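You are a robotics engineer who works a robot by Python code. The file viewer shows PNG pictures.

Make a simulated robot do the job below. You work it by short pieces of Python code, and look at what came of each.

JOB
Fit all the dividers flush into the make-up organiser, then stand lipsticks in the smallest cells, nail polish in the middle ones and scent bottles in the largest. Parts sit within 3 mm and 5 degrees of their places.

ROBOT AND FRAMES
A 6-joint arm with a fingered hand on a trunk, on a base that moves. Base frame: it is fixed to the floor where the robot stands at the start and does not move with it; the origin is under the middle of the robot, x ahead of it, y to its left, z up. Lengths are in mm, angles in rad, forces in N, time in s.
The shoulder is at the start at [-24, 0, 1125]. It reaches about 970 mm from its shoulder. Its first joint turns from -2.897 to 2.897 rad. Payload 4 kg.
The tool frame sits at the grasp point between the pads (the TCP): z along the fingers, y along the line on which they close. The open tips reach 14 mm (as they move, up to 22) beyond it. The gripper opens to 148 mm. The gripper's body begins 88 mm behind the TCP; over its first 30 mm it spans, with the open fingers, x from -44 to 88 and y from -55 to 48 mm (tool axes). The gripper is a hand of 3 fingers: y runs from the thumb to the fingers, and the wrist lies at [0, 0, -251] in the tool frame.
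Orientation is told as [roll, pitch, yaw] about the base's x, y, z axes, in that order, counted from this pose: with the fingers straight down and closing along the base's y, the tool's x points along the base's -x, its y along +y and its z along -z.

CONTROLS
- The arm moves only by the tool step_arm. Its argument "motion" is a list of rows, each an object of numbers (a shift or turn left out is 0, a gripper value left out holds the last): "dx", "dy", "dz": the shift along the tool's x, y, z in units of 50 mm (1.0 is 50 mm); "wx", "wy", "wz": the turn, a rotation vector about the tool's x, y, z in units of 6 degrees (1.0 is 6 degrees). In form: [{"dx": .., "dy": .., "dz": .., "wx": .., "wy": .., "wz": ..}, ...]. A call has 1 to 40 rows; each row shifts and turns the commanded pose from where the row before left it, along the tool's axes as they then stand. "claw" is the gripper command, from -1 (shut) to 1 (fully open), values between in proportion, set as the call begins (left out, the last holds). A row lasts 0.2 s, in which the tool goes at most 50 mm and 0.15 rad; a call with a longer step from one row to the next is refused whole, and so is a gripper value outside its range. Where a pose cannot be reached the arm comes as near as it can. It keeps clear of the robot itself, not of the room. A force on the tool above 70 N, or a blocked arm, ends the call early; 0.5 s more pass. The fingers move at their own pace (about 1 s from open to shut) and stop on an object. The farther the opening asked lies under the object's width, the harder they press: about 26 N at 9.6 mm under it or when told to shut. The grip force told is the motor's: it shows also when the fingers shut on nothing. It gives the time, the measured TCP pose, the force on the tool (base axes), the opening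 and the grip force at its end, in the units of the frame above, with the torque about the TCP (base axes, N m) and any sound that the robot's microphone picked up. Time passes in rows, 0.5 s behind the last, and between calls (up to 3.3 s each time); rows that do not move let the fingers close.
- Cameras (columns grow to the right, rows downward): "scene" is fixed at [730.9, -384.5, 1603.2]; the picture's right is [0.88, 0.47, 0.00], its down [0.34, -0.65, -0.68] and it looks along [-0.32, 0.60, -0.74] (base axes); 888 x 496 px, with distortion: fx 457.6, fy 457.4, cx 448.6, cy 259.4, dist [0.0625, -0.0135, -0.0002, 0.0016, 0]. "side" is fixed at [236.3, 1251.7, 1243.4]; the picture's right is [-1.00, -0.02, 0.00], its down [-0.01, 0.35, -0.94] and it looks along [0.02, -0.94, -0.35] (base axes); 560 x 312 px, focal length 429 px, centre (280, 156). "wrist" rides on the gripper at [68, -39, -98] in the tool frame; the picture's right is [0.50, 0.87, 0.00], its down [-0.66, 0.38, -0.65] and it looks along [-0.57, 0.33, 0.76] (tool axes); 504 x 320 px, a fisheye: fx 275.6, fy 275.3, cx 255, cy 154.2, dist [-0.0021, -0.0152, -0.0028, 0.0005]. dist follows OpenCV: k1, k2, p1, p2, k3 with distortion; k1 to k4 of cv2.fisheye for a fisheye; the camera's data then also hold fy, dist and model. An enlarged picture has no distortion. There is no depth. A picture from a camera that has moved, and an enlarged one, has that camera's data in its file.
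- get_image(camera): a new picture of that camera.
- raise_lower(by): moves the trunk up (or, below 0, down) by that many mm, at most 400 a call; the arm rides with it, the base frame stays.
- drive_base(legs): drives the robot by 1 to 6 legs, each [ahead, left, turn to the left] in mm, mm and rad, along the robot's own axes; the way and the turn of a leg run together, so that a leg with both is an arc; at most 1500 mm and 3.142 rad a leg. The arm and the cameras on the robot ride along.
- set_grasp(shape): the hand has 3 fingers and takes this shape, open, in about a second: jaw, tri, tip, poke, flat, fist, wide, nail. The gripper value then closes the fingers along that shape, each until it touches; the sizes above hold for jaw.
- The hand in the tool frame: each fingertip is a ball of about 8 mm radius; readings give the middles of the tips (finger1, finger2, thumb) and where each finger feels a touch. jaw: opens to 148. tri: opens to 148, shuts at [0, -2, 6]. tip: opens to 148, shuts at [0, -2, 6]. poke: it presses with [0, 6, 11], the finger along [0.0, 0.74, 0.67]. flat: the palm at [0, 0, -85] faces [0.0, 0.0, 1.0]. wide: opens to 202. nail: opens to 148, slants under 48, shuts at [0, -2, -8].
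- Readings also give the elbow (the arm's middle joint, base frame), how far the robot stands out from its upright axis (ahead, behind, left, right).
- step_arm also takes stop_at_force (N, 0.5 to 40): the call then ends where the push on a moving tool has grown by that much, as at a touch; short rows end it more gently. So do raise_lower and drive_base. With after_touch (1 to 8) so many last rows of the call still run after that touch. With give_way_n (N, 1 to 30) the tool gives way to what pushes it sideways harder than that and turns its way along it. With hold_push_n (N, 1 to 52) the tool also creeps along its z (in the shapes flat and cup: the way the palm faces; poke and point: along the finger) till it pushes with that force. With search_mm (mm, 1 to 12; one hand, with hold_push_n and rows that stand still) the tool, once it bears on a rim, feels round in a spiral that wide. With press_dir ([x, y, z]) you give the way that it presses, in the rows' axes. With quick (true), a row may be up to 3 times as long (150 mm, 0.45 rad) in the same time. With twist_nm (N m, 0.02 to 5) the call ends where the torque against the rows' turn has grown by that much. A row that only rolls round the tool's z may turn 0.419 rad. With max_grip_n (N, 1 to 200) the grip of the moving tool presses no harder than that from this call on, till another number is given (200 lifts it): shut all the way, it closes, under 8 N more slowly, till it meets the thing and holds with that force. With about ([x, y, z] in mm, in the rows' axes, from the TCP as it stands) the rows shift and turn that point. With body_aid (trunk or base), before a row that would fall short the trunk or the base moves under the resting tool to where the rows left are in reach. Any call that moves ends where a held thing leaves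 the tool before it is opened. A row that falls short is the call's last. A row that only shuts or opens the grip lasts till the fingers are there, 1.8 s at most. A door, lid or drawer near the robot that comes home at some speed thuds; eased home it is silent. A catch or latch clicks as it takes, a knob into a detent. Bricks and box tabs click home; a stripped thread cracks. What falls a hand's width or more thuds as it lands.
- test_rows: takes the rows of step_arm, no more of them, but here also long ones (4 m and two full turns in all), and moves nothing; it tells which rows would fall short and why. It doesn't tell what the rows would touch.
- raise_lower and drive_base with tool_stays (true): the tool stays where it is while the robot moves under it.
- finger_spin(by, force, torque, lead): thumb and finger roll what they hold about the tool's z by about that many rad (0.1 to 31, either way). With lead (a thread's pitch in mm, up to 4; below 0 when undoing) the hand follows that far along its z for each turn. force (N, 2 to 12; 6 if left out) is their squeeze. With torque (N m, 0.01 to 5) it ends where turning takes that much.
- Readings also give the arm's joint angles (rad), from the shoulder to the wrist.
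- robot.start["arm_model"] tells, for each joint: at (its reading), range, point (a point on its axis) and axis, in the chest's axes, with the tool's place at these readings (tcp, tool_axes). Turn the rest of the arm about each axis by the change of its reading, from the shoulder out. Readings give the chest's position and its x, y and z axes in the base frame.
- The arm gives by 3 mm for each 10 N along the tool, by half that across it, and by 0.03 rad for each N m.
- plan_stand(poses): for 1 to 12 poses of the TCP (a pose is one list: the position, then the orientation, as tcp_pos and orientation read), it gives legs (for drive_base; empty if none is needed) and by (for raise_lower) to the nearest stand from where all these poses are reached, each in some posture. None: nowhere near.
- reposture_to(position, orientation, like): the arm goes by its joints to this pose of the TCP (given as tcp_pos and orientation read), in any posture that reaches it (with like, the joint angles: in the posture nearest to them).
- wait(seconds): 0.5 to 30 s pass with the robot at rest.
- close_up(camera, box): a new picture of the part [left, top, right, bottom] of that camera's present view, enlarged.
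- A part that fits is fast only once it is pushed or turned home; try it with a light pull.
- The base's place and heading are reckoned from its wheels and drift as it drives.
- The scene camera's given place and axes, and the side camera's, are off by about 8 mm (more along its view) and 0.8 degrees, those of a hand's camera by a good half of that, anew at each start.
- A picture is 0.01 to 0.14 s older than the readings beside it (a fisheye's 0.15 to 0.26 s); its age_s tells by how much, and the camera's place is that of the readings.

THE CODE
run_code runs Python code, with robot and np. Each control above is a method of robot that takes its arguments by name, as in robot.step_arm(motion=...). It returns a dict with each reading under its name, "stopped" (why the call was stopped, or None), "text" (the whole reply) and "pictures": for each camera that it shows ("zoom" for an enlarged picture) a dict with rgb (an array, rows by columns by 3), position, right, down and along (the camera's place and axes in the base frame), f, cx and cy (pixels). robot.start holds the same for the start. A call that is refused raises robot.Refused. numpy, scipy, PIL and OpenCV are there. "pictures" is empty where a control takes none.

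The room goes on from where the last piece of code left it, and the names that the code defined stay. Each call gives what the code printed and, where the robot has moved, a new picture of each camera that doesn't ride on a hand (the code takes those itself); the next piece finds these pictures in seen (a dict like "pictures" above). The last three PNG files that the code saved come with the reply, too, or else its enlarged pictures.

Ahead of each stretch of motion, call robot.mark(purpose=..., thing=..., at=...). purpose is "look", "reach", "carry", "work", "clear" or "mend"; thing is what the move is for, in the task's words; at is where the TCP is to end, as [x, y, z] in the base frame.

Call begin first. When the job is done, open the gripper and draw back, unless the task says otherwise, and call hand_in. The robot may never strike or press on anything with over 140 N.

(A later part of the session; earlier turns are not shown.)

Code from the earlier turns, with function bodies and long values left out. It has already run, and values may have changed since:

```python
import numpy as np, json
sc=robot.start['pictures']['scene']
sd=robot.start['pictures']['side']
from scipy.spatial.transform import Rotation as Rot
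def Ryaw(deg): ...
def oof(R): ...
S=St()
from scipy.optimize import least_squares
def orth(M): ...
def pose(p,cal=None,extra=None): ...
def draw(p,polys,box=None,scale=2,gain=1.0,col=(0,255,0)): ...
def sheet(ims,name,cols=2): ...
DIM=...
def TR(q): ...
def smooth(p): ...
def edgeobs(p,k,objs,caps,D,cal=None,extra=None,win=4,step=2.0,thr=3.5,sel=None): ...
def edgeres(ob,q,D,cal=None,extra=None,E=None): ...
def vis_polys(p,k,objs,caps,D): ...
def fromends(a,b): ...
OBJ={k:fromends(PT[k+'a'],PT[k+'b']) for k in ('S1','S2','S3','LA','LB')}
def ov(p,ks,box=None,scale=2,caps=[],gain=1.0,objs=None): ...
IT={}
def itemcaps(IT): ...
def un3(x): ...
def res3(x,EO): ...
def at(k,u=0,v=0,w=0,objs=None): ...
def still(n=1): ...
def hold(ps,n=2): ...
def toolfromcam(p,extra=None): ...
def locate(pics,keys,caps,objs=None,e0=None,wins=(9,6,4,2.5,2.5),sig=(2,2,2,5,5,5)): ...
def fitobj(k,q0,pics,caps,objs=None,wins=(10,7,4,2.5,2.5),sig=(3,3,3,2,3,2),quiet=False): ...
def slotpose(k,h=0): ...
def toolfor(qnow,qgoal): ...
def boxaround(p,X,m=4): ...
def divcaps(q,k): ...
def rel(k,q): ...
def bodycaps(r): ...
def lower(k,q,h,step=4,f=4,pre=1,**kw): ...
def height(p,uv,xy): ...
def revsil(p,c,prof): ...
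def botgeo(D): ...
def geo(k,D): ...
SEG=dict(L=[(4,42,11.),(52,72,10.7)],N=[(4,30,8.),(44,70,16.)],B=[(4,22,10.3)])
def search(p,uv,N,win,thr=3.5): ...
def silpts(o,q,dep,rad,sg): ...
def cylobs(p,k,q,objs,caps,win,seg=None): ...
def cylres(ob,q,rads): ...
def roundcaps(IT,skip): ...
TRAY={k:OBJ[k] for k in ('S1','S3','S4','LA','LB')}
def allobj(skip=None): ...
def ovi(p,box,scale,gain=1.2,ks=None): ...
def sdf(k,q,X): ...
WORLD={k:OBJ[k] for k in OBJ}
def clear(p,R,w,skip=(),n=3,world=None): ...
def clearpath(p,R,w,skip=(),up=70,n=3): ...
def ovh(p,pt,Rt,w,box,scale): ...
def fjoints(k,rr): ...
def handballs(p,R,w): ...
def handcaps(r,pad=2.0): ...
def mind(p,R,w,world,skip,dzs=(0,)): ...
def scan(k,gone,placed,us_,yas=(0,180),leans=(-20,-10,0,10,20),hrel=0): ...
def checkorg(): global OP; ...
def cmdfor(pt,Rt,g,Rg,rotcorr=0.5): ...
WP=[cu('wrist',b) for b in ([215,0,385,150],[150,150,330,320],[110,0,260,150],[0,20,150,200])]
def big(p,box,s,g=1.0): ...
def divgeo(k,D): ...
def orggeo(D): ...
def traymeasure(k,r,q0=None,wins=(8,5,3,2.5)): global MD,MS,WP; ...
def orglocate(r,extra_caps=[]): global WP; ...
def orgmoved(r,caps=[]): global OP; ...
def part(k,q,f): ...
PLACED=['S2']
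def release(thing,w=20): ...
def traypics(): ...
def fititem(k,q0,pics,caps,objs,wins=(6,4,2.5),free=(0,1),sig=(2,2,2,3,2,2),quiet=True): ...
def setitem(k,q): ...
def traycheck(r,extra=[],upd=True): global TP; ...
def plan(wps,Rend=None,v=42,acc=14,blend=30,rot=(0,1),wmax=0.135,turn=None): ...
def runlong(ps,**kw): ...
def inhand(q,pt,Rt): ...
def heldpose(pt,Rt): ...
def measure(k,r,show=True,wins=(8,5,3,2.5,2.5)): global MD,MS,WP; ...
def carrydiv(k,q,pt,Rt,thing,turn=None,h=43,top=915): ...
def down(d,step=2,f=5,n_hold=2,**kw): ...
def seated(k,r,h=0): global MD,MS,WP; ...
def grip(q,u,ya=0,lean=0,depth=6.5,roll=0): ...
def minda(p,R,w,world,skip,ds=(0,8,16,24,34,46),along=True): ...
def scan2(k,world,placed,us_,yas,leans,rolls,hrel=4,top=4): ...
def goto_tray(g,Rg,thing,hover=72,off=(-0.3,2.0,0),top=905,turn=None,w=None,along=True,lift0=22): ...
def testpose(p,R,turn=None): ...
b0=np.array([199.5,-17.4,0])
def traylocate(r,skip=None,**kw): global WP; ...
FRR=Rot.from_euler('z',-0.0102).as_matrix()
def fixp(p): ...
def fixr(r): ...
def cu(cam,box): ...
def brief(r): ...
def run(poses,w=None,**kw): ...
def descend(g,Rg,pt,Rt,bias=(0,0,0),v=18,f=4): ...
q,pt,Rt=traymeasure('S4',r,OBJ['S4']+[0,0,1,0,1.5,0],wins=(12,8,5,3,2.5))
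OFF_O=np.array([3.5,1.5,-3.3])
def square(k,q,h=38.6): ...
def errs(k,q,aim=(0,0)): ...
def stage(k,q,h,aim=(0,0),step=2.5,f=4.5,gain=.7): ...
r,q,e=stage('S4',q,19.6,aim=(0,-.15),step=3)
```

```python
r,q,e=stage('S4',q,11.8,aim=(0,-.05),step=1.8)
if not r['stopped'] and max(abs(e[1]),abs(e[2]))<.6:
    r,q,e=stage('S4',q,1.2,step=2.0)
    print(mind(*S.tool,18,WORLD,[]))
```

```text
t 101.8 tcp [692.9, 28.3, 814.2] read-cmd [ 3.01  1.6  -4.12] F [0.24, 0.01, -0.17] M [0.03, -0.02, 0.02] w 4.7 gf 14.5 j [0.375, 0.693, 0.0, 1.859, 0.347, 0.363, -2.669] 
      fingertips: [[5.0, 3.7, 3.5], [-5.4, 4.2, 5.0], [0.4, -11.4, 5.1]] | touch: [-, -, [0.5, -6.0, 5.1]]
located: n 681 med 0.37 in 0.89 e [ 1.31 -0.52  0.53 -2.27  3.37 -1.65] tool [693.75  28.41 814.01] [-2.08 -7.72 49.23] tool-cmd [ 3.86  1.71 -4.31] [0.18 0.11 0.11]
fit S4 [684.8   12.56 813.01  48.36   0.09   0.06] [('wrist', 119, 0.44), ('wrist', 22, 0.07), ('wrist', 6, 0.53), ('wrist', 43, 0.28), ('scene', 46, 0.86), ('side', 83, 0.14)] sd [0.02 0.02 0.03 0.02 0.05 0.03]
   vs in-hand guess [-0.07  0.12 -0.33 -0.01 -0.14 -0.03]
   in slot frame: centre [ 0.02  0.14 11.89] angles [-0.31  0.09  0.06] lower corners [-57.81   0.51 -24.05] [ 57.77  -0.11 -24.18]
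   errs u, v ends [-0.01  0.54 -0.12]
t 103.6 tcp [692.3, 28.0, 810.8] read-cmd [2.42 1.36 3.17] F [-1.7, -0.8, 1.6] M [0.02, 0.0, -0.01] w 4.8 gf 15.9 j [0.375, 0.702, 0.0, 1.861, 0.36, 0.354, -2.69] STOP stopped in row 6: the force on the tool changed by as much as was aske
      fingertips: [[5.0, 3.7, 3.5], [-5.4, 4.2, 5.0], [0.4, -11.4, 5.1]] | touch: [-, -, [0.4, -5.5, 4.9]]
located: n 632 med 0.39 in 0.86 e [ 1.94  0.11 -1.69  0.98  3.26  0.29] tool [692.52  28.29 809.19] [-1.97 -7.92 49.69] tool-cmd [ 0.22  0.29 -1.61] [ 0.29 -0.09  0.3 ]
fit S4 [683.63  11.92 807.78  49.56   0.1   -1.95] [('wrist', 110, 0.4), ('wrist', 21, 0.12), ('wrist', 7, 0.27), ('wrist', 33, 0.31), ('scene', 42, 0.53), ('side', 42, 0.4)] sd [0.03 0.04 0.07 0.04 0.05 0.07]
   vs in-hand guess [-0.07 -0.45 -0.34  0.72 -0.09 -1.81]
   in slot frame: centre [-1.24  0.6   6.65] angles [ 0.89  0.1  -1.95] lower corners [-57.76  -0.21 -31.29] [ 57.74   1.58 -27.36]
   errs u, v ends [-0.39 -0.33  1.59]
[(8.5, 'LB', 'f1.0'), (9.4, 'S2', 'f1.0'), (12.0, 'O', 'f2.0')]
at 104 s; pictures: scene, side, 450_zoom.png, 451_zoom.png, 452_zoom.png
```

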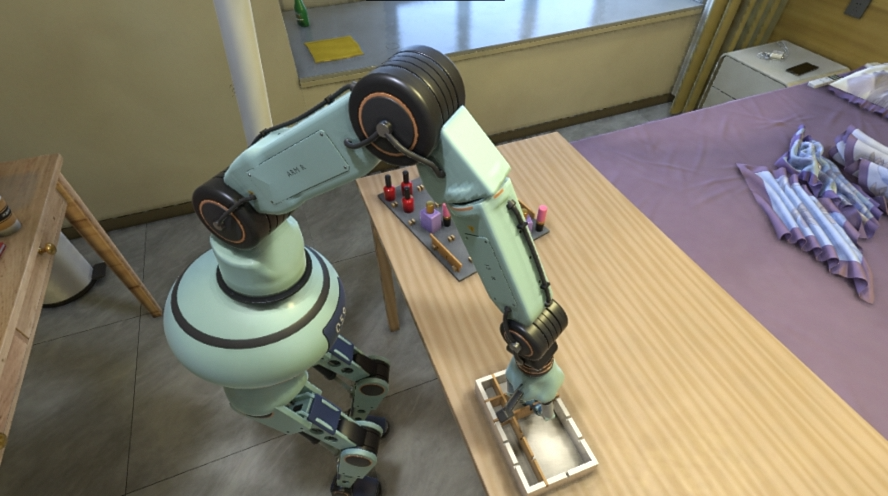

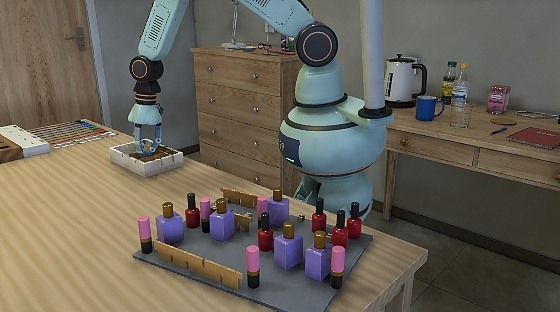

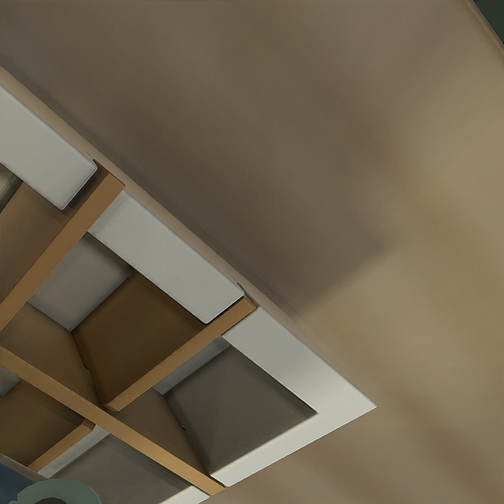

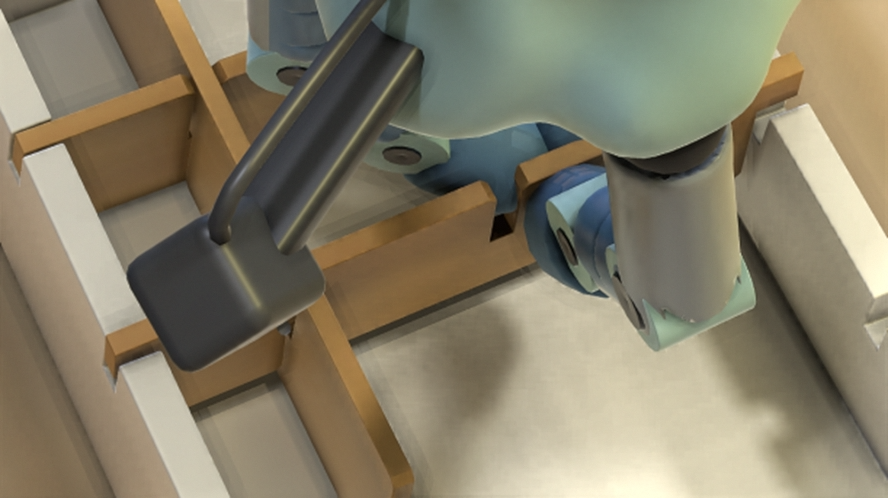

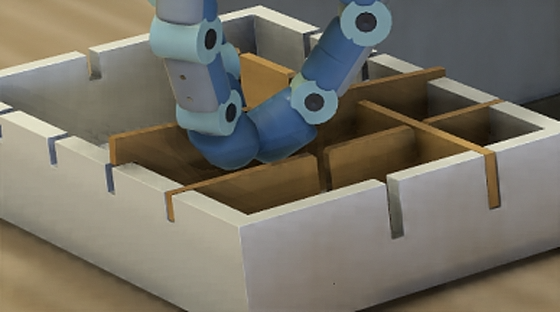

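```python
c,R=TR(slotpose('S4'));d=R@[0.7,-0.95,0]
p0=S.p.copy();robot.mark(purpose='mend',thing='short divider with one notch up and one down',at=(p0+d).tolist())
r=run(hold([(p0+[0,0,1.2],S.R),(p0+d*.5+[0,0,1.6],S.R),(p0+d+[0,0,1.6],S.R)],2))
q=measure('S4',r,show=False);print(errs('S4',q))
```

```text
t 104.7 tcp [694.1, 28.3, 811.8] read-cmd [ 3.91  1.62 -2.29] F [-1.62, 0.37, 0.4] M [0.0, 0.03, -0.02] w 4.8 gf 15.0 j [0.377, 0.702, 0.0, 1.855, 0.354, 0.36, -2.684] 
      fingertips: [[5.0, 3.7, 3.5], [-5.4, 4.2, 5.0], [0.4, -11.4, 5.1]] | touch: [-, -, [0.2, -5.4, 4.7]]
located: n 692 med 0.39 in 0.8 e [ 1.48  0.55 -0.2   3.56  1.66  0.19] tool [694.1   28.21 810.21] [-2.01 -7.95 49.71] tool-cmd [ 3.91  1.52 -3.87] [ 0.25 -0.12  0.31]
fit S4 [685.11  12.15 809.48  48.62  -0.03  -0.76] [('wrist', 113, 0.23), ('wrist', 19, 0.16), ('wrist', 7, 0.2), ('wrist', 36, 0.36), ('scene', 40, 0.18), ('side', 70, 0.16)] sd [0.02 0.03 0.03 0.02 0.04 0.03]
   vs in-hand guess [-0.11  0.31  0.68 -0.96 -0.1   1.21]
   in slot frame: centre [-0.08 -0.35  8.35] angles [-0.05 -0.03 -0.76] lower corners [-57.39  -0.32 -28.41] [ 58.18  -0.43 -26.87]
(np.float64(0.2505942282618524), np.float64(-0.302053122041983), np.float64(-0.41655969168855794))
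at 105 s; pictures: scene, side, 461_zoom.png, 462_zoom.png, 463_zoom.png
```

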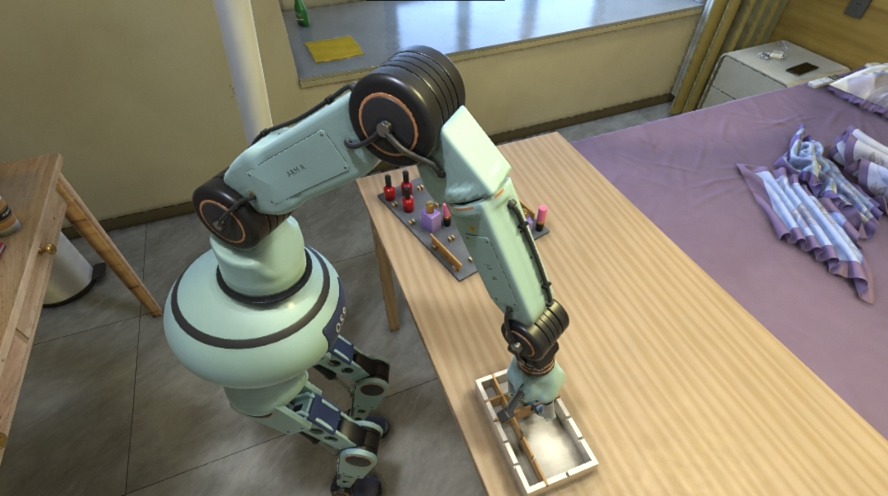

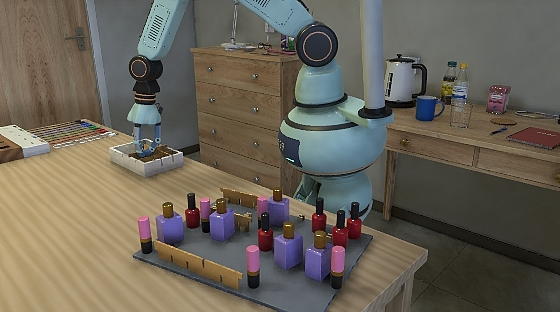

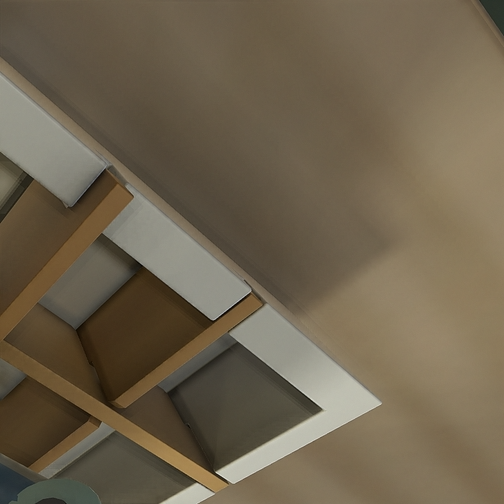

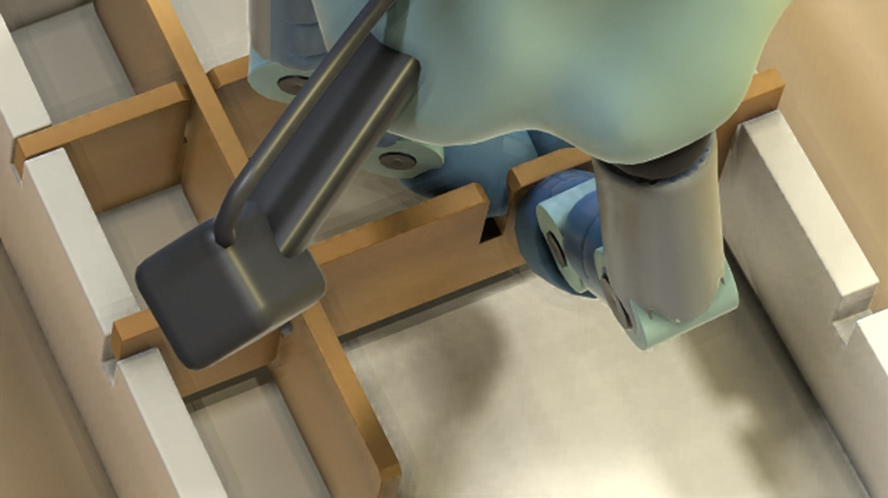

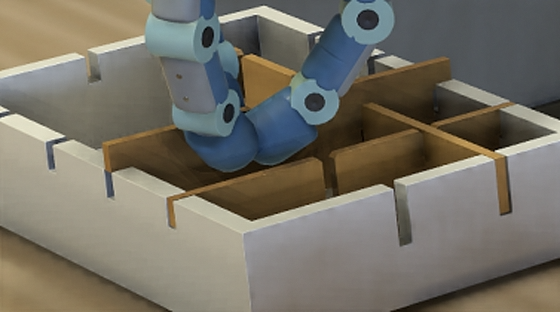

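```python
p0=S.p.copy();d=R@[0,0.25,0];robot.mark(purpose='carry',thing='short divider with one notch up and one down',at=(p0-[0,0,7]).tolist())
r=run(hold([(p0+d*f-[0,0,z],S.R) for f,z in ((.3,1.5),(.7,3.2),(1,5),(1,6.8))],2),stop_at_force=5)
q=measure('S4',r,show=False);print(errs('S4',q))
if r['stopped']: S.p=S.tool[0]-OFF_O
if q[2]-OBJ['O'][2]+abs(q[5])*1.15<7:
    r=release('short divider with one notch up and one down',20);q=seated('S4',r,.5)
```

```text
t 106.1 tcp [693.7, 27.7, 803.4] read-cmd [ 3.7   0.85 -3.89] F [-0.36, 0.23, -0.15] M [-0.02, -0.02, 0.02] w 4.8 gf 14.7 j [0.375, 0.717, 0.0, 1.852, 0.365, 0.347, -2.695] 
      fingertips: [[5.0, 3.7, 3.5], [-5.4, 4.2, 5.0], [0.4, -11.4, 5.1]] | touch: [-, -, [0.2, -6.4, 4.6]]
located: n 643 med 0.37 in 0.83 e [ 2.43 -1.12 -1.81  3.33  2.72 -2.13] tool [694.03  28.27 802.91] [-1.96 -7.93 49.69] tool-cmd [ 4.03  1.42 -4.37] [ 0.3  -0.1   0.29]
fit S4 [685.1   12.1  802.34  48.67   0.23  -0.63] [('wrist', 103, 0.33), ('wrist', 23, 0.29), ('wrist', 6, 2.01), ('wrist', 32, 0.41), ('scene', 38, 0.55), ('side', 56, 0.1)] sd [0.04 0.04 0.03 0.02 0.05 0.03]
   vs in-hand guess [ 0.07 -0.12  0.16  0.07  0.21  0.11]
   in slot frame: centre [-0.12 -0.38  1.22] angles [ 0.    0.23 -0.63] lower corners [-57.51  -0.24 -35.42] [ 58.06  -0.24 -34.15]
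(np.float64(0.1517534395300113), np.float64(-0.34776316956524406), np.float64(-0.3408212388518396))
t 107.1 tcp [693.8, 27.7, 803.5] read-cmd [ 3.8   0.85 -3.79] F [-0.27, 0.2, -0.04] M [0.0, -0.01, 0.01] w 20.9 gf 0.0 j [0.375, 0.717, 0.0, 1.852, 0.365, 0.349, -2.695] 
      fingertips: [[14.6, 9.1, 5.3], [-15.4, 9.7, 6.0], [0.5, -18.7, 5.8]]
fit S4 [685.31  12.61 801.12  48.67  -0.12   0.06] [('scene', 67, 0.22), ('scene', 13, 0.24), ('side', 58, 0.15)] sd [0.04 0.06 0.06 0.15 0.1  0.08]
   in slot frame: centre [ 0.4  -0.2  -0.01] angles [ 0.   -0.12  0.06] lower corners [-57.43  -0.28 -35.94] [ 58.15  -0.28 -36.07]
at 107 s; pictures: scene, side, 476_zoom.png, 477_zoom.png, 478_zoom.png
```

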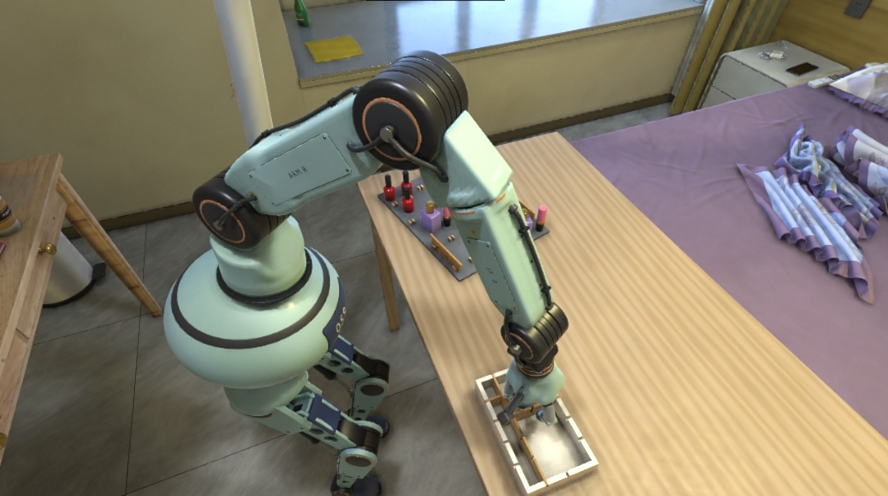

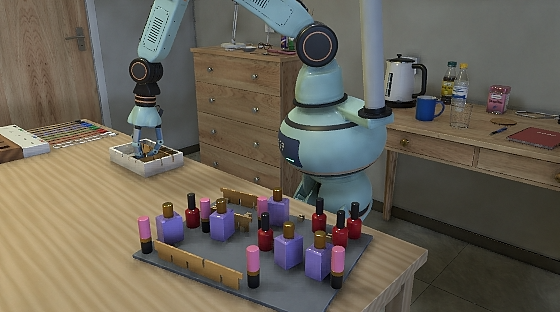

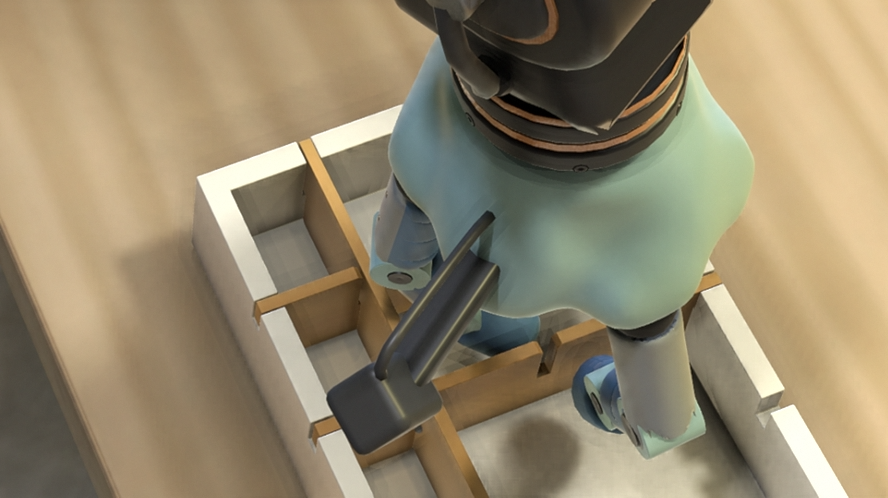

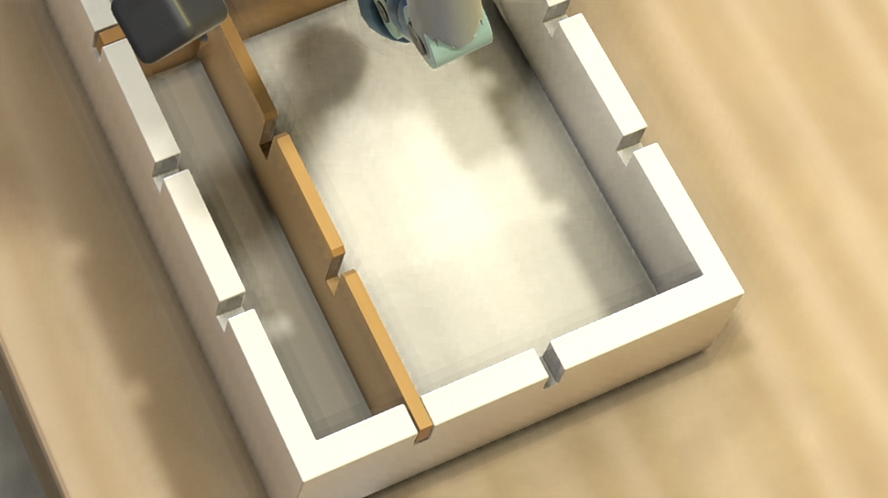

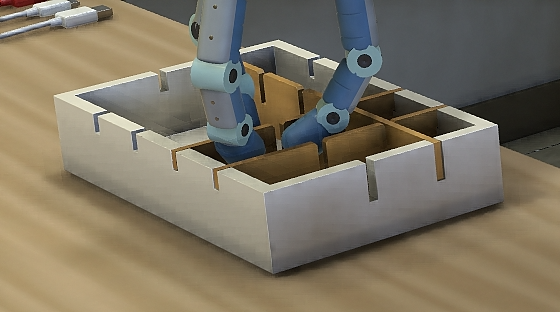

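```python
OBJ['S4']=q.copy();WORLD['S4']=OBJ['S4'];PLACED.append('S4')
AM=robot.start['arm_model'];JI=[0,1,3,4,5,6]
def fk(j,r=None):
    r=r or S.r;Rt=np.array(AM['tool_axes']).T;p=np.array(AM['tcp'],float)
    for i in JI[::-1]:
        a=np.array(AM['axis'][i]);M=Rot.from_rotvec(a/np.linalg.norm(a)*(j[i]-AM['at'][i])).as_matrix();o=np.array(AM['point'][i]);p=o+M@(p-o);Rt=M@Rt
    C=orth(np.array(r['chest axes']).T);return b0+FRR@(np.array(r['chest position'])+C@p-b0),FRR@C@orth(Rt)
pf,Rf=fk(S.r['joint angles']);print(pf,S.r['tcp_pos'],oof(Rf),S.r['orientation'])
def ik(p,R):
    az=np.arctan2(p[1]+28,p[0]-177);j=np.array([0.456-az,.75,0,1.7,0,.6,0.]);j[6]=(-(oof(R)[2]-az+np.pi/2)+np.pi)%(2*np.pi)-np.pi
    def f(y):
        j[JI]=y;a,B=fk(j);return np.r_[(a-p)/300,Rot.from_matrix(B@R.T).as_rotvec()]
    s=least_squares(f,j[JI],method='lm');j[JI]=s.x;j[6]=(j[6]+np.pi)%(2*np.pi)-np.pi;return j
print(ik(pf,Rf),S.r['joint angles'])
Wn={k:v for k,v in WORLD.items() if k!='B2'};W2_={j:OBJ[j] for j in PLACED+['O']}
for ya,cands in ((0,[(13,-10,0),(15,-10,4),(16,-12,4),(15,-10,6),(17,-13,6),(22,-20,3)]),(180,[(-5,0,0),(-3,0,0),(-1,0,0),(-1,0,4),(0,-5,0),(-3,5,0),(-6,10,0),(18,-25,0)])):
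    for u,ln,ro in cands:
        G=grip(OBJ['S3'],u,ya,ln,6,ro);a=[minda(*G,21,Wn,['S3'],along=al)[0] for al in (True,False)]
        hs=[mind(*grip(slotpose('S3',h),u,ya,ln,6,-3 if ya==0 else 3),4,W2_,[])[0][0] for h in (0,3,6)]
        print(ya,u,ln,ro,a,'insert',hs,'j tray',ik(*G)[4:],ik(G[0]+[0,0,100],G[1])[6].round(2),'j org',ik(*grip(slotpose('S3',2),u,ya,ln,6,ro-3 if ya==0 else ro+3))[4:])
```

```text
[693.82  28.12 804.35] [693.8, 27.7, 803.5] [-0.03 -0.14  0.87] [-0.034, -0.14, 0.8668]
[ 0.38  0.72  0.    1.85  0.36  0.35 -2.69] [0.375, 0.717, 0.0, 1.852, 0.365, 0.349, -2.695]
0 13 -10 0 [(0.2, 'L1', 'f2.0'), (1.7, 'L1', 'f2.m')] insert [5.8, 7.4, 8.8] j tray [-0.56  0.51  0.58] 0.43 j org [ 0.4   0.44 -2.82]
0 15 -10 4 [(2.1, 'N1', 'f2.m'), (2.1, 'N1', 'f2.m')] insert [7.3, 9.1, 10.6] j tray [-0.71  0.42  0.72] 0.51 j org [ 0.42  0.54 -2.83]
0 16 -12 4 [(3.3, 'N1', 'f2.m'), (3.3, 'N1', 'f2.m')] insert [7.1, 8.9, 10.6] j tray [-0.77  0.45  0.8 ] 0.57 j org [ 0.5   0.52 -2.92]
0 15 -10 6 [(3.4, 'N1', 'f2.m'), (3.4, 'N1', 'f2.m')] insert [7.3, 9.1, 10.6] j tray [-0.8   0.38  0.83] 0.56 j org [ 0.43  0.59 -2.84]
0 17 -13 6 [(4.8, 'N1', 'f2.m'), (4.8, 'N1', 'f2.m')] insert [7.4, 9.1, 11.0] j tray [-0.89  0.42  0.93] 0.66 j org [ 0.54  0.56 -2.96]
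0 22 -20 3 [(2.9, 'L1', 'f2.0'), (5.1, 'L1', 'f2.1')] insert [6.5, 8.7, 10.7] j tray [-0.91  0.58  0.97] 0.75 j org [0.89 0.46 2.97]
180 -5 0 0 [(7.9, 'L4', 'f2.m'), (7.9, 'L4', 'f2.m')] insert [-4.5, -2.4, -0.2] j tray [-0.2   0.42 -2.94] -2.99 j org [0.15 0.72 0.56]
180 -3 0 0 [(6.6, 'L1', 'th.m'), (6.6, 'L1', 'th.m')] insert [-3.3, -1.0, 1.2] j tray [-0.2   0.42 -2.95] -2.99 j org [0.14 0.72 0.57]
180 -1 0 0 [(4.6, 'L1', 'th.m'), (4.6, 'L1', 'th.m')] insert [-2.0, 0.2, 2.5] j tray [-0.2   0.42 -2.95] -3.0 j org [0.14 0.72 0.57]
180 -1 0 4 [(4.2, 'L1', 'th.m'), (4.2, 'L1', 'th.m')] insert [-2.0, 0.2, 2.5] j tray [-0.27  0.31 -2.88] -2.97 j org [0.19 0.82 0.52]
180 0 -5 0 [(7.5, 'L1', 'th.m'), (7.5, 'L1', 'th.m')] insert [-3.5, -1.2, 1.2] j tray [-0.41  0.45 -2.72] -2.83 j org [0.28 0.65 0.43]
180 -3 5 0 [(2.7, 'L1', 'th.m'), (2.7, 'L1', 'th.m')] insert [-1.3, 0.7, 2.8] j tray [0.02 0.42 3.08] 3.11 j org [0.04 0.81 0.68]
180 -6 10 0 [(1.6, 'L1', 'th.m'), (1.7, 'L1', 'th.m')] insert [-1.7, 0.1, 2.0] j tray [0.24 0.43 2.84] 2.94 j org [-0.05  0.9   0.76]
180 18 -25 0 [(0.0, 'L1', 'th.0'), (0.0, 'L1', 'th.0')] insert [0.3, 2.8, 4.9] j tray [-0.89  0.7  -2.17] -2.35 j org [ 1.04  0.55 -0.34]
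at 107 s; pictures: none, as the robot has not moved
```

```python
DEP=dict(L=8.,N=8.,B=10.)
def igrip(q,psi,d): return np.array([q[0],q[1],q[2]-d+8]),Ryaw(psi)
g,Rg=igrip(WORLD['B2'],2,10);print(minda(g,Rg,36,WORLD,['B2'])[:3],ik(g,Rg))
def goto_tray(g,Rg,thing,hover=72,off=(0.5,0.5,0.3),top=905,turn=None,w=None,along=True,lift0=22,purpose='reach'):
    ax=-Rg[:,2] if along else np.array([0,0,1.]);hv=g-off+ax*hover
    ps=hold(plan([[S.p[0],S.p[1],top],hv+ax*max(25,top-hv[2]),hv],Rg,rot=(lift0,20),blend=(max(10,top-S.p[2]-lift0),22),turn=turn,wmax=.145,acc=11),3)
    robot.mark(purpose=purpose,thing=thing,at=g.tolist())
    return runlong(ps,**({} if w is None else dict(w=w)))
r=goto_tray(g,Rg,'scent bottle that blocks a divider',hover=32,w=36,purpose='mend')
pt,Rt=traylocate(r);traycheck(r,WP);checkorg()
sheet([ovi(p,None,1.3,1.4,[k for k in IT if np.linalg.norm(IT[k]-pt)<150]) for p in WP],'ov.png')
```

```text
[(17.7, 'L1', 'th.0'), (33.9, 'S3', 'th.0'), (46.1, 'N2', 'f1.0')] [-0.71  0.68  0.    1.76 -0.15  0.6  -0.33]
t 112.2 tcp [389.4, 447.7, 882.4] read-cmd [3.07 0.56 1.5 ] F [0.01, 0.21, -0.09] M [-0.01, -0.03, -0.01] w 36.2 gf 0.1 j [-0.707, 0.616, 0.0, 1.765, -0.133, 0.66, -0.354] 
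      fingertips: [[22.0, 13.6, 5.8], [-21.7, 13.3, 5.8], [0.1, -26.0, 5.8]]
located: n 798 med 0.27 in 0.77 e [ 2.48 -0.38 -0.85  2.8   1.23  1.62] tool [388.46 447.76 881.45] [0.28 0.16 2.31] tool-cmd [2.12 0.61 0.55] [0.28 0.16 0.31]
L1 -0.0,0.0 n285 87% | L2 -0.0,0.2 n124 81% | L3 0.2,-1.9 n194 100% <<<< | L4 -0.1,0.2 n307 80% | L5 0.0,-0.1 n164 90% | N1 0.2,1.3 n237 84% | N2 0.2,-0.4 n307 83% | N3 -0.0,0.1 n152 88% | N4 0.1,-0.3 n168 85% | N5 0.0,-0.1 n122 91% | B1 0.0,-0.0 n477 88% | B2 -0.0,0.1 n669 82% | B3 0.1,-0.5 n739 73% | B4 0.1,-0.1 n650 80% | B5 -0.0,0.6 n515 84%
fit O [699.92  -0.76 801.13 -41.33  -0.    -0.  ] [('scene', 585, 0.22), ('scene', 569, 0.13), ('side', 953, 0.11)] sd [0.01 0.01 0.01 0.01 0.   0.  ]
   moved by [ 0.01  0.    0.    0.   -0.   -0.  ]
S2   in slot frame: centre [ 0.02 -0.05 -0.  ] angles [-0.21  0.17  0.07] lower corners [-57.81   0.27 -35.93] [ 57.77  -0.15 -36.07]
LB   in slot frame: centre [-0.08 -0.21  0.1 ] angles [ 0.03  0.12 -0.03] lower corners [-97.38  -0.18 -35.95] [ 97.25  -0.08 -35.85]
S4   in slot frame: centre [ 0.26 -0.24  0.02] angles [-0.01 -0.12  0.07] lower corners [-57.57  -0.3  -35.91] [ 58.01  -0.32 -36.05]
at 112 s; pictures: scene, side, ov.png
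```

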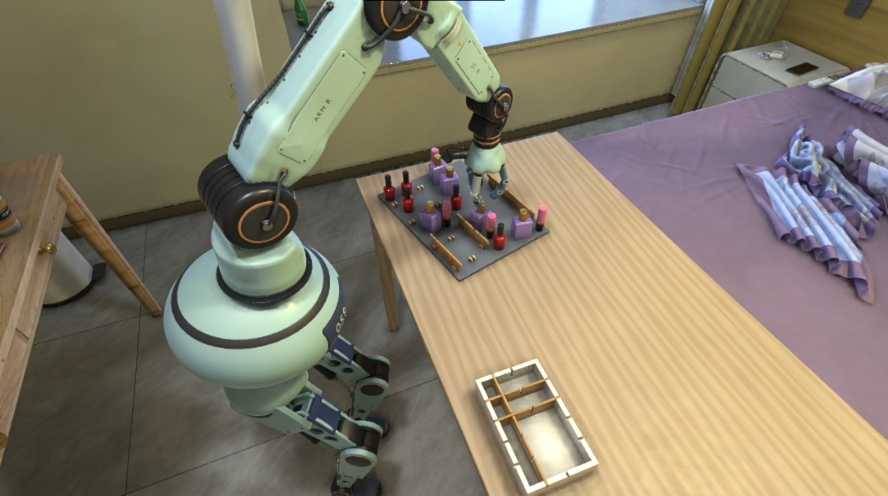

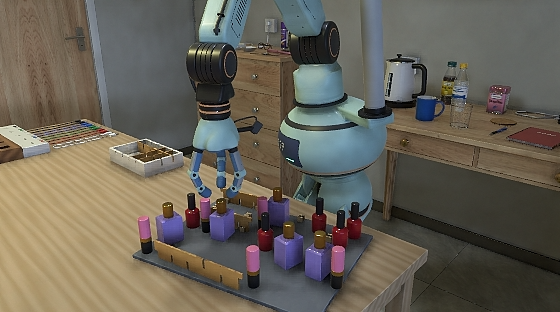

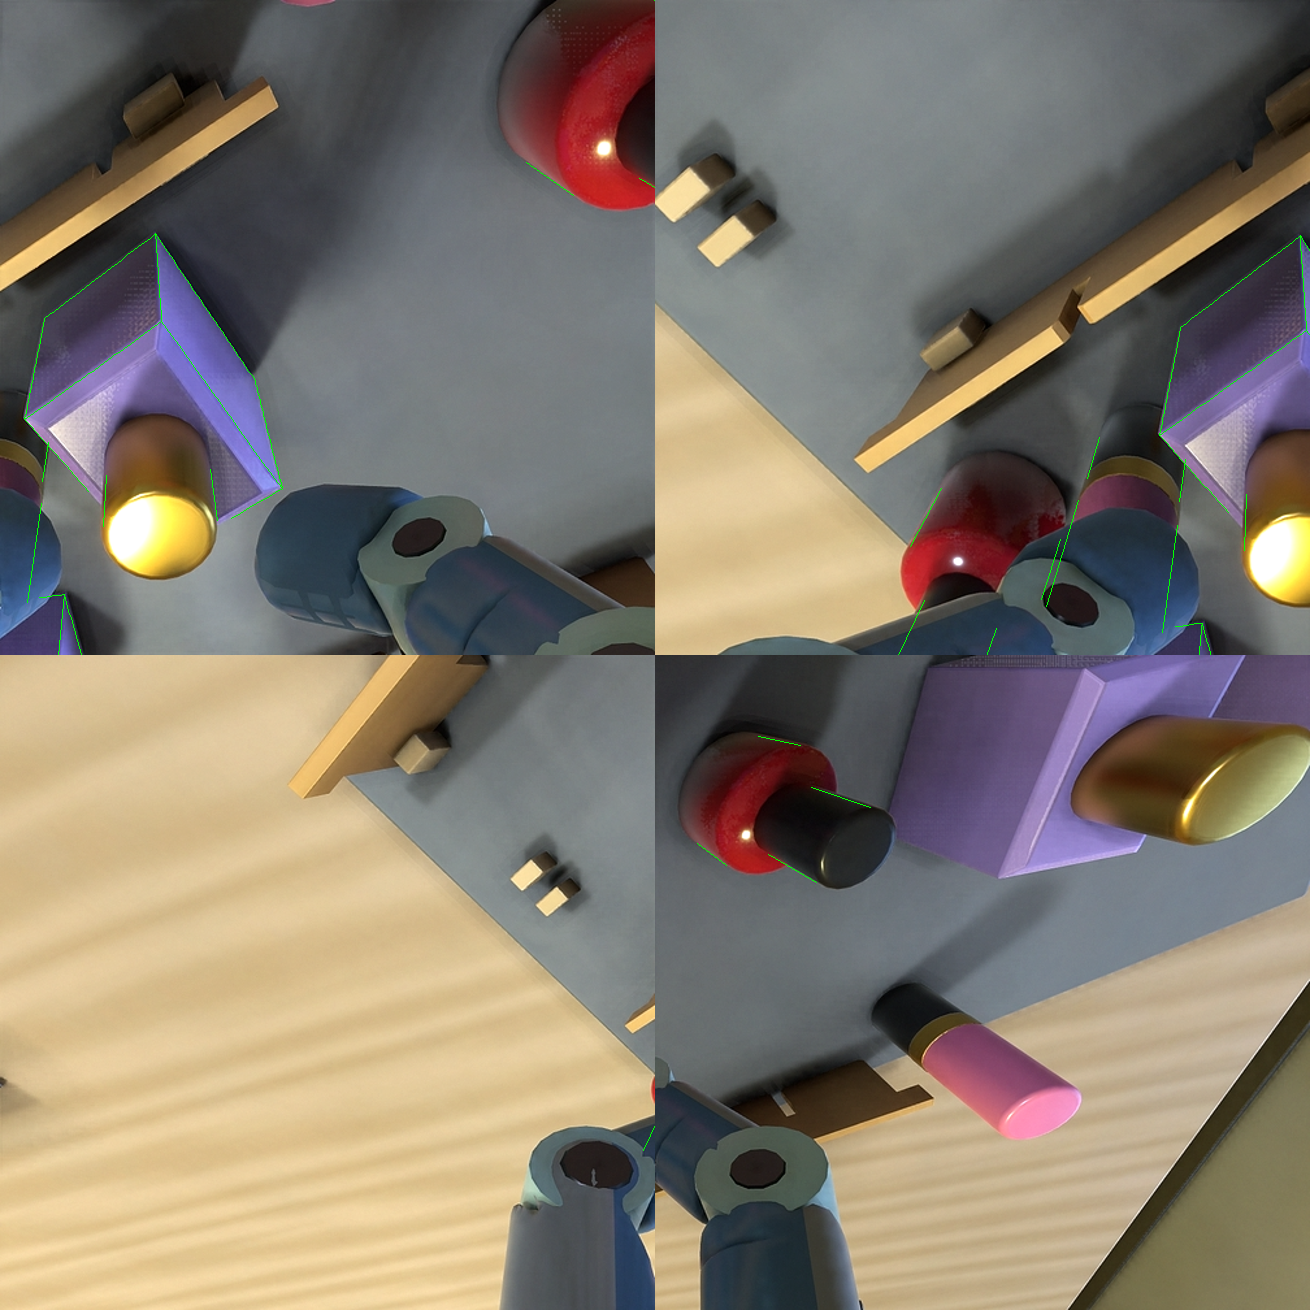

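```python
g,Rg=igrip(WORLD['B2'],2,10)
r=descend(g,Rg,pt,Rt,v=12)
pt,Rt=traylocate(r);err=pt-g;print('tool-goal',err)
def itempics(q,r):
    c,R=TR(q);X=np.array([c+R@[a,b,w] for a in (-24,24) for b in (-24,24) for w in (0,-86)])
    return [cu('scene',boxaround(sc,X,8)),cu('side',boxaround(sd,X,6))]
def traymeasure_item(k,r,q0):
    global WP,MP
    WP=[cu('wrist',b) for b in ([190,20,330,160],[110,0,260,150],[0,20,150,200],[350,20,504,200],[260,0,420,150])];ob=allobj(k);hc=handcaps(r)
    selfc=[(q0[:3]-[0,0,5],q0[:3]-[0,0,75],28 if k[0]=='B' else 17)]
    pt,Rt=locate(WP,[j for j in ob if np.linalg.norm(ob[j][:2]-S.p[:2])<280],hc+roundcaps(IT,k)+selfc,objs=ob)
    MP=itempics(q0,r);rc=roundcaps(IT,k)
    q,info=fititem(k,q0,WP[:1]+MP,[hc+rc]+[hc+rc+bodycaps(r)]*2,ob,wins=(10,7,4,2.5),free=(0,1,2,4,5),sig=(2,2,1,3,3,3),quiet=False);print('   vs start',q-q0)
    return q,pt,Rt
def ovit(p,k,q,scale,gain=1.3):
    pl=vis_polys(p,k,{k:q},handcaps(S.r),DIM) if k[0]=='B' else []
    for a,b,rad in SEG[k[0]]: pl+=[silpts(pose(p)[0],q,np.array([a,b]),np.array([rad,rad]),np.array([s_,s_]))[0] for s_ in (-1,1)]
    return draw(p,pl,None,scale,gain)
if np.abs(err[:2]).max()<2.5:
    r=run(still(1),w=0,max_grip_n=15);r=run(still(1))
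    q,pt,Rt=traymeasure_item('B2',r,WORLD['B2'])
    sheet([ovit(WP[0],'B2',q,1.3),ovit(MP[0],'B2',q,.8),ovit(MP[1],'B2',q,1.2)],'ov.png')
```

```text
t 113.9 tcp [389.0, 446.9, 849.1] read-cmd [ 4.33 -0.21  0.45] F [-0.1, 0.11, -0.41] M [0.03, -0.02, 0.0] w 36.2 gf 0.0 j [-0.705, 0.681, 0.0, 1.763, -0.145, 0.599, -0.342] 
      fingertips: [[22.0, 13.6, 5.8], [-21.7, 13.3, 5.8], [0.1, -26.0, 5.8]]
located: n 747 med 0.31 in 0.81 e [ 0.5  -0.76 -0.71  2.44  3.22 -0.51] tool [387.49 448.45 848.46] [0.23 0.24 2.29] tool-cmd [ 2.82  1.34 -0.19] [0.37 0.32 0.45]
tool-goal [ 0.7   0.72 -0.74]
t 115.2 tcp [388.9, 446.8, 848.9] read-cmd [ 4.23 -0.31  0.25] F [-0.05, -0.01, 0.18] M [0.0, 0.0, -0.02] w 16.1 gf 10.9 j [-0.705, 0.681, 0.0, 1.763, -0.145, 0.599, -0.342] 
      fingertips: [[13.3, 7.5, 6.0], [-12.9, 7.7, 5.0], [-0.1, -16.1, 5.4]] | touch: [[10.5, 4.7, 6.5], [-8.3, 6.0, 5.0], [0.5, -9.9, 5.1]]
t 115.6 tcp [389.0, 446.9, 848.7] read-cmd [ 4.33 -0.21  0.05] F [-0.06, 0.08, 0.01] M [-0.05, 0.01, 0.0] w 16.7 gf 10.9 j [-0.705, 0.681, 0.0, 1.763, -0.145, 0.597, -0.342] 
      fingertips: [[13.3, 7.5, 6.0], [-12.9, 7.7, 5.0], [0.2, -15.2, 6.1]] | touch: [[10.3, 5.3, 5.9], [-7.9, 5.1, 4.8], [-0.3, -9.7, 6.3]]
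located: n 668 med 0.23 in 0.89 e [ 0.82 -0.87 -0.55  2.06  4.73 -0.13] tool [387.64 448.42 848.08] [0.21 0.33 2.32] tool-cmd [ 2.97  1.31 -0.57] [0.35 0.41 0.47]
fit B2 [387.26 448.99 851.08  68.34  -0.23   0.53] (346, 0.82, array([0.06, 0.04, 0.05, 0.05, 0.05, 0.05])) []
   vs start [ 0.46  1.27 -0.12  0.3  -0.23  0.53]
at 116 s; pictures: scene, side, ov.png
```

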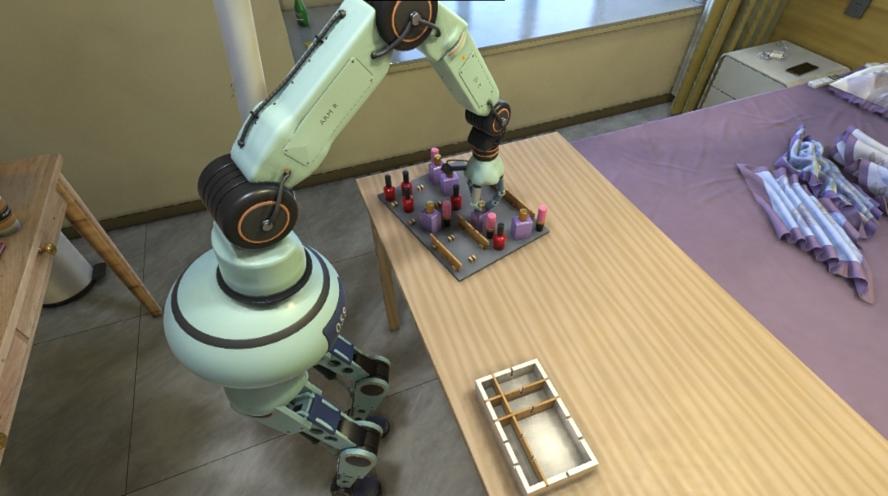

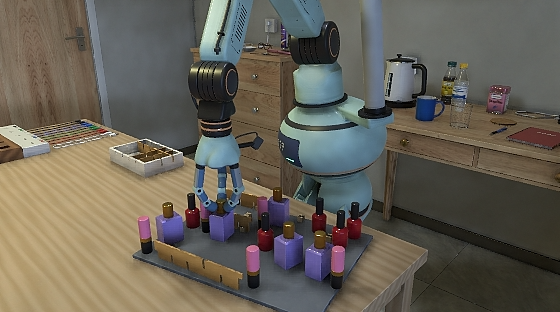

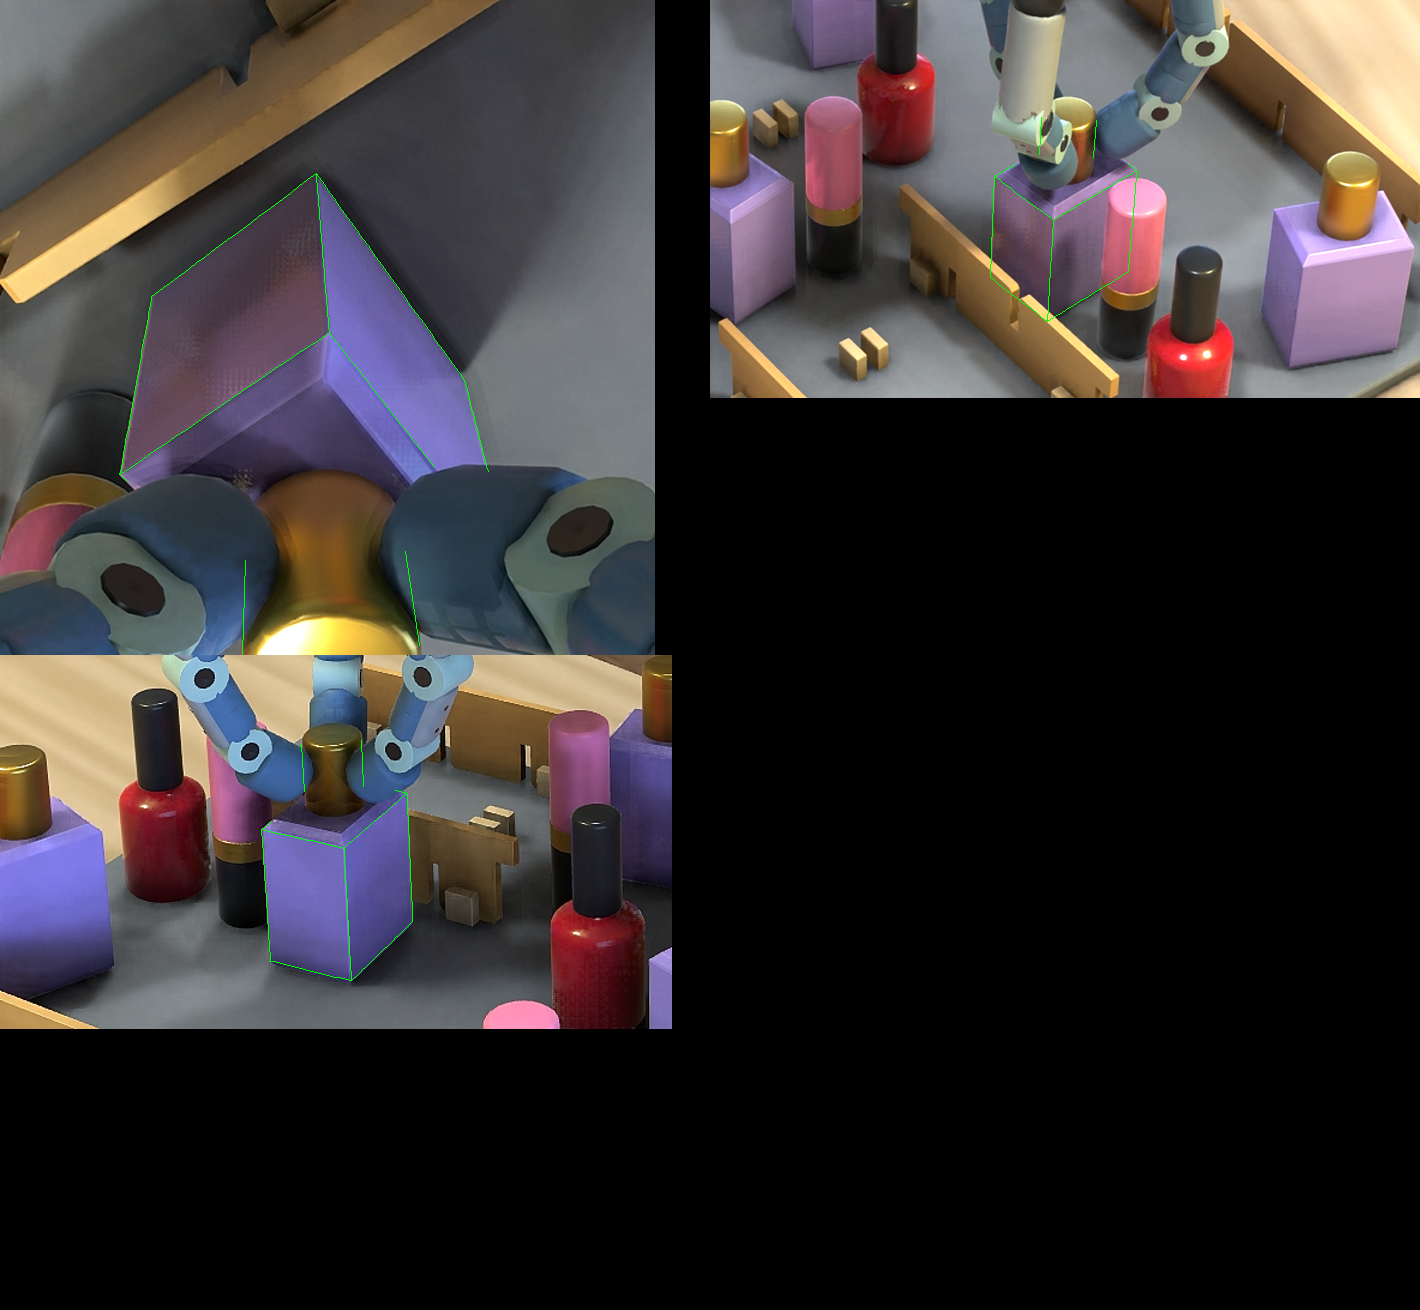

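```python
p0=S.p.copy();d=np.array([15,52,0.])
robot.mark(purpose='mend',thing='scent bottle that blocks a divider',at=(p0+d).tolist())
r=run(plan([p0+[0,0,13],p0+d+[0,0,13],p0+d+[0,0,4]],v=16,acc=6,blend=7))
r=down(4.8,1.6,f=2.5,n_hold=1)
q0=q+np.r_[d,0,0,0];q,pt,Rt=traymeasure_item('B2',r,q0)
if r['stopped']: S.p=pt-[2.9,1.3,-.5]
```

```text
t 117.5 tcp [402.4, 500.2, 852.0] read-cmd [ 2.73  1.09 -0.65] F [0.9, -0.2, -0.4] M [0.02, 0.0, -0.02] w 16.8 gf 14.9 j [-0.719, 0.778, 0.0, 1.536, -0.126, 0.728, -0.353] 
      fingertips: [[13.3, 7.5, 6.0], [-12.9, 7.7, 5.0], [0.1, -15.5, 5.4]] | touch: [[9.8, 4.4, 6.2], [-7.5, 6.3, 5.2], [0.3, -9.5, 5.2]]
t 118.4 tcp [402.3, 499.4, 848.7] read-cmd [2.63 0.29 0.85] F [0.2, 0.8, 0.5] M [0.01, 0.01, 0.02] w 16.8 gf 15.5 j [-0.717, 0.784, 0.0, 1.538, -0.126, 0.721, -0.354] 
      fingertips: [[13.3, 7.5, 6.0], [-12.9, 7.7, 5.0], [0.1, -15.5, 5.4]] | touch: [[9.7, 5.2, 6.1], [-8.5, 5.8, 5.6], [-0.1, -10.0, 4.6]]
located: n 502 med 0.26 in 0.83 e [-0.61  0.47  0.25 -2.98 -1.63  1.88] tool [401.65 500.92 848.33] [-0.   -0.    2.26] tool-cmd [1.97 1.81 0.48] [0.14 0.08 0.41]
fit B2 [401.65 501.66 850.43  68.74  -0.33   0.48] (360, 0.71, array([0.09, 0.06, 0.06, 0.08, 0.07, 0.06])) []
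   vs start [-0.61  0.67 -0.65  0.4  -0.11 -0.04]
at 118 s; pictures: scene, side, 518_zoom.png, 519_zoom.png, 520_zoom.png
```

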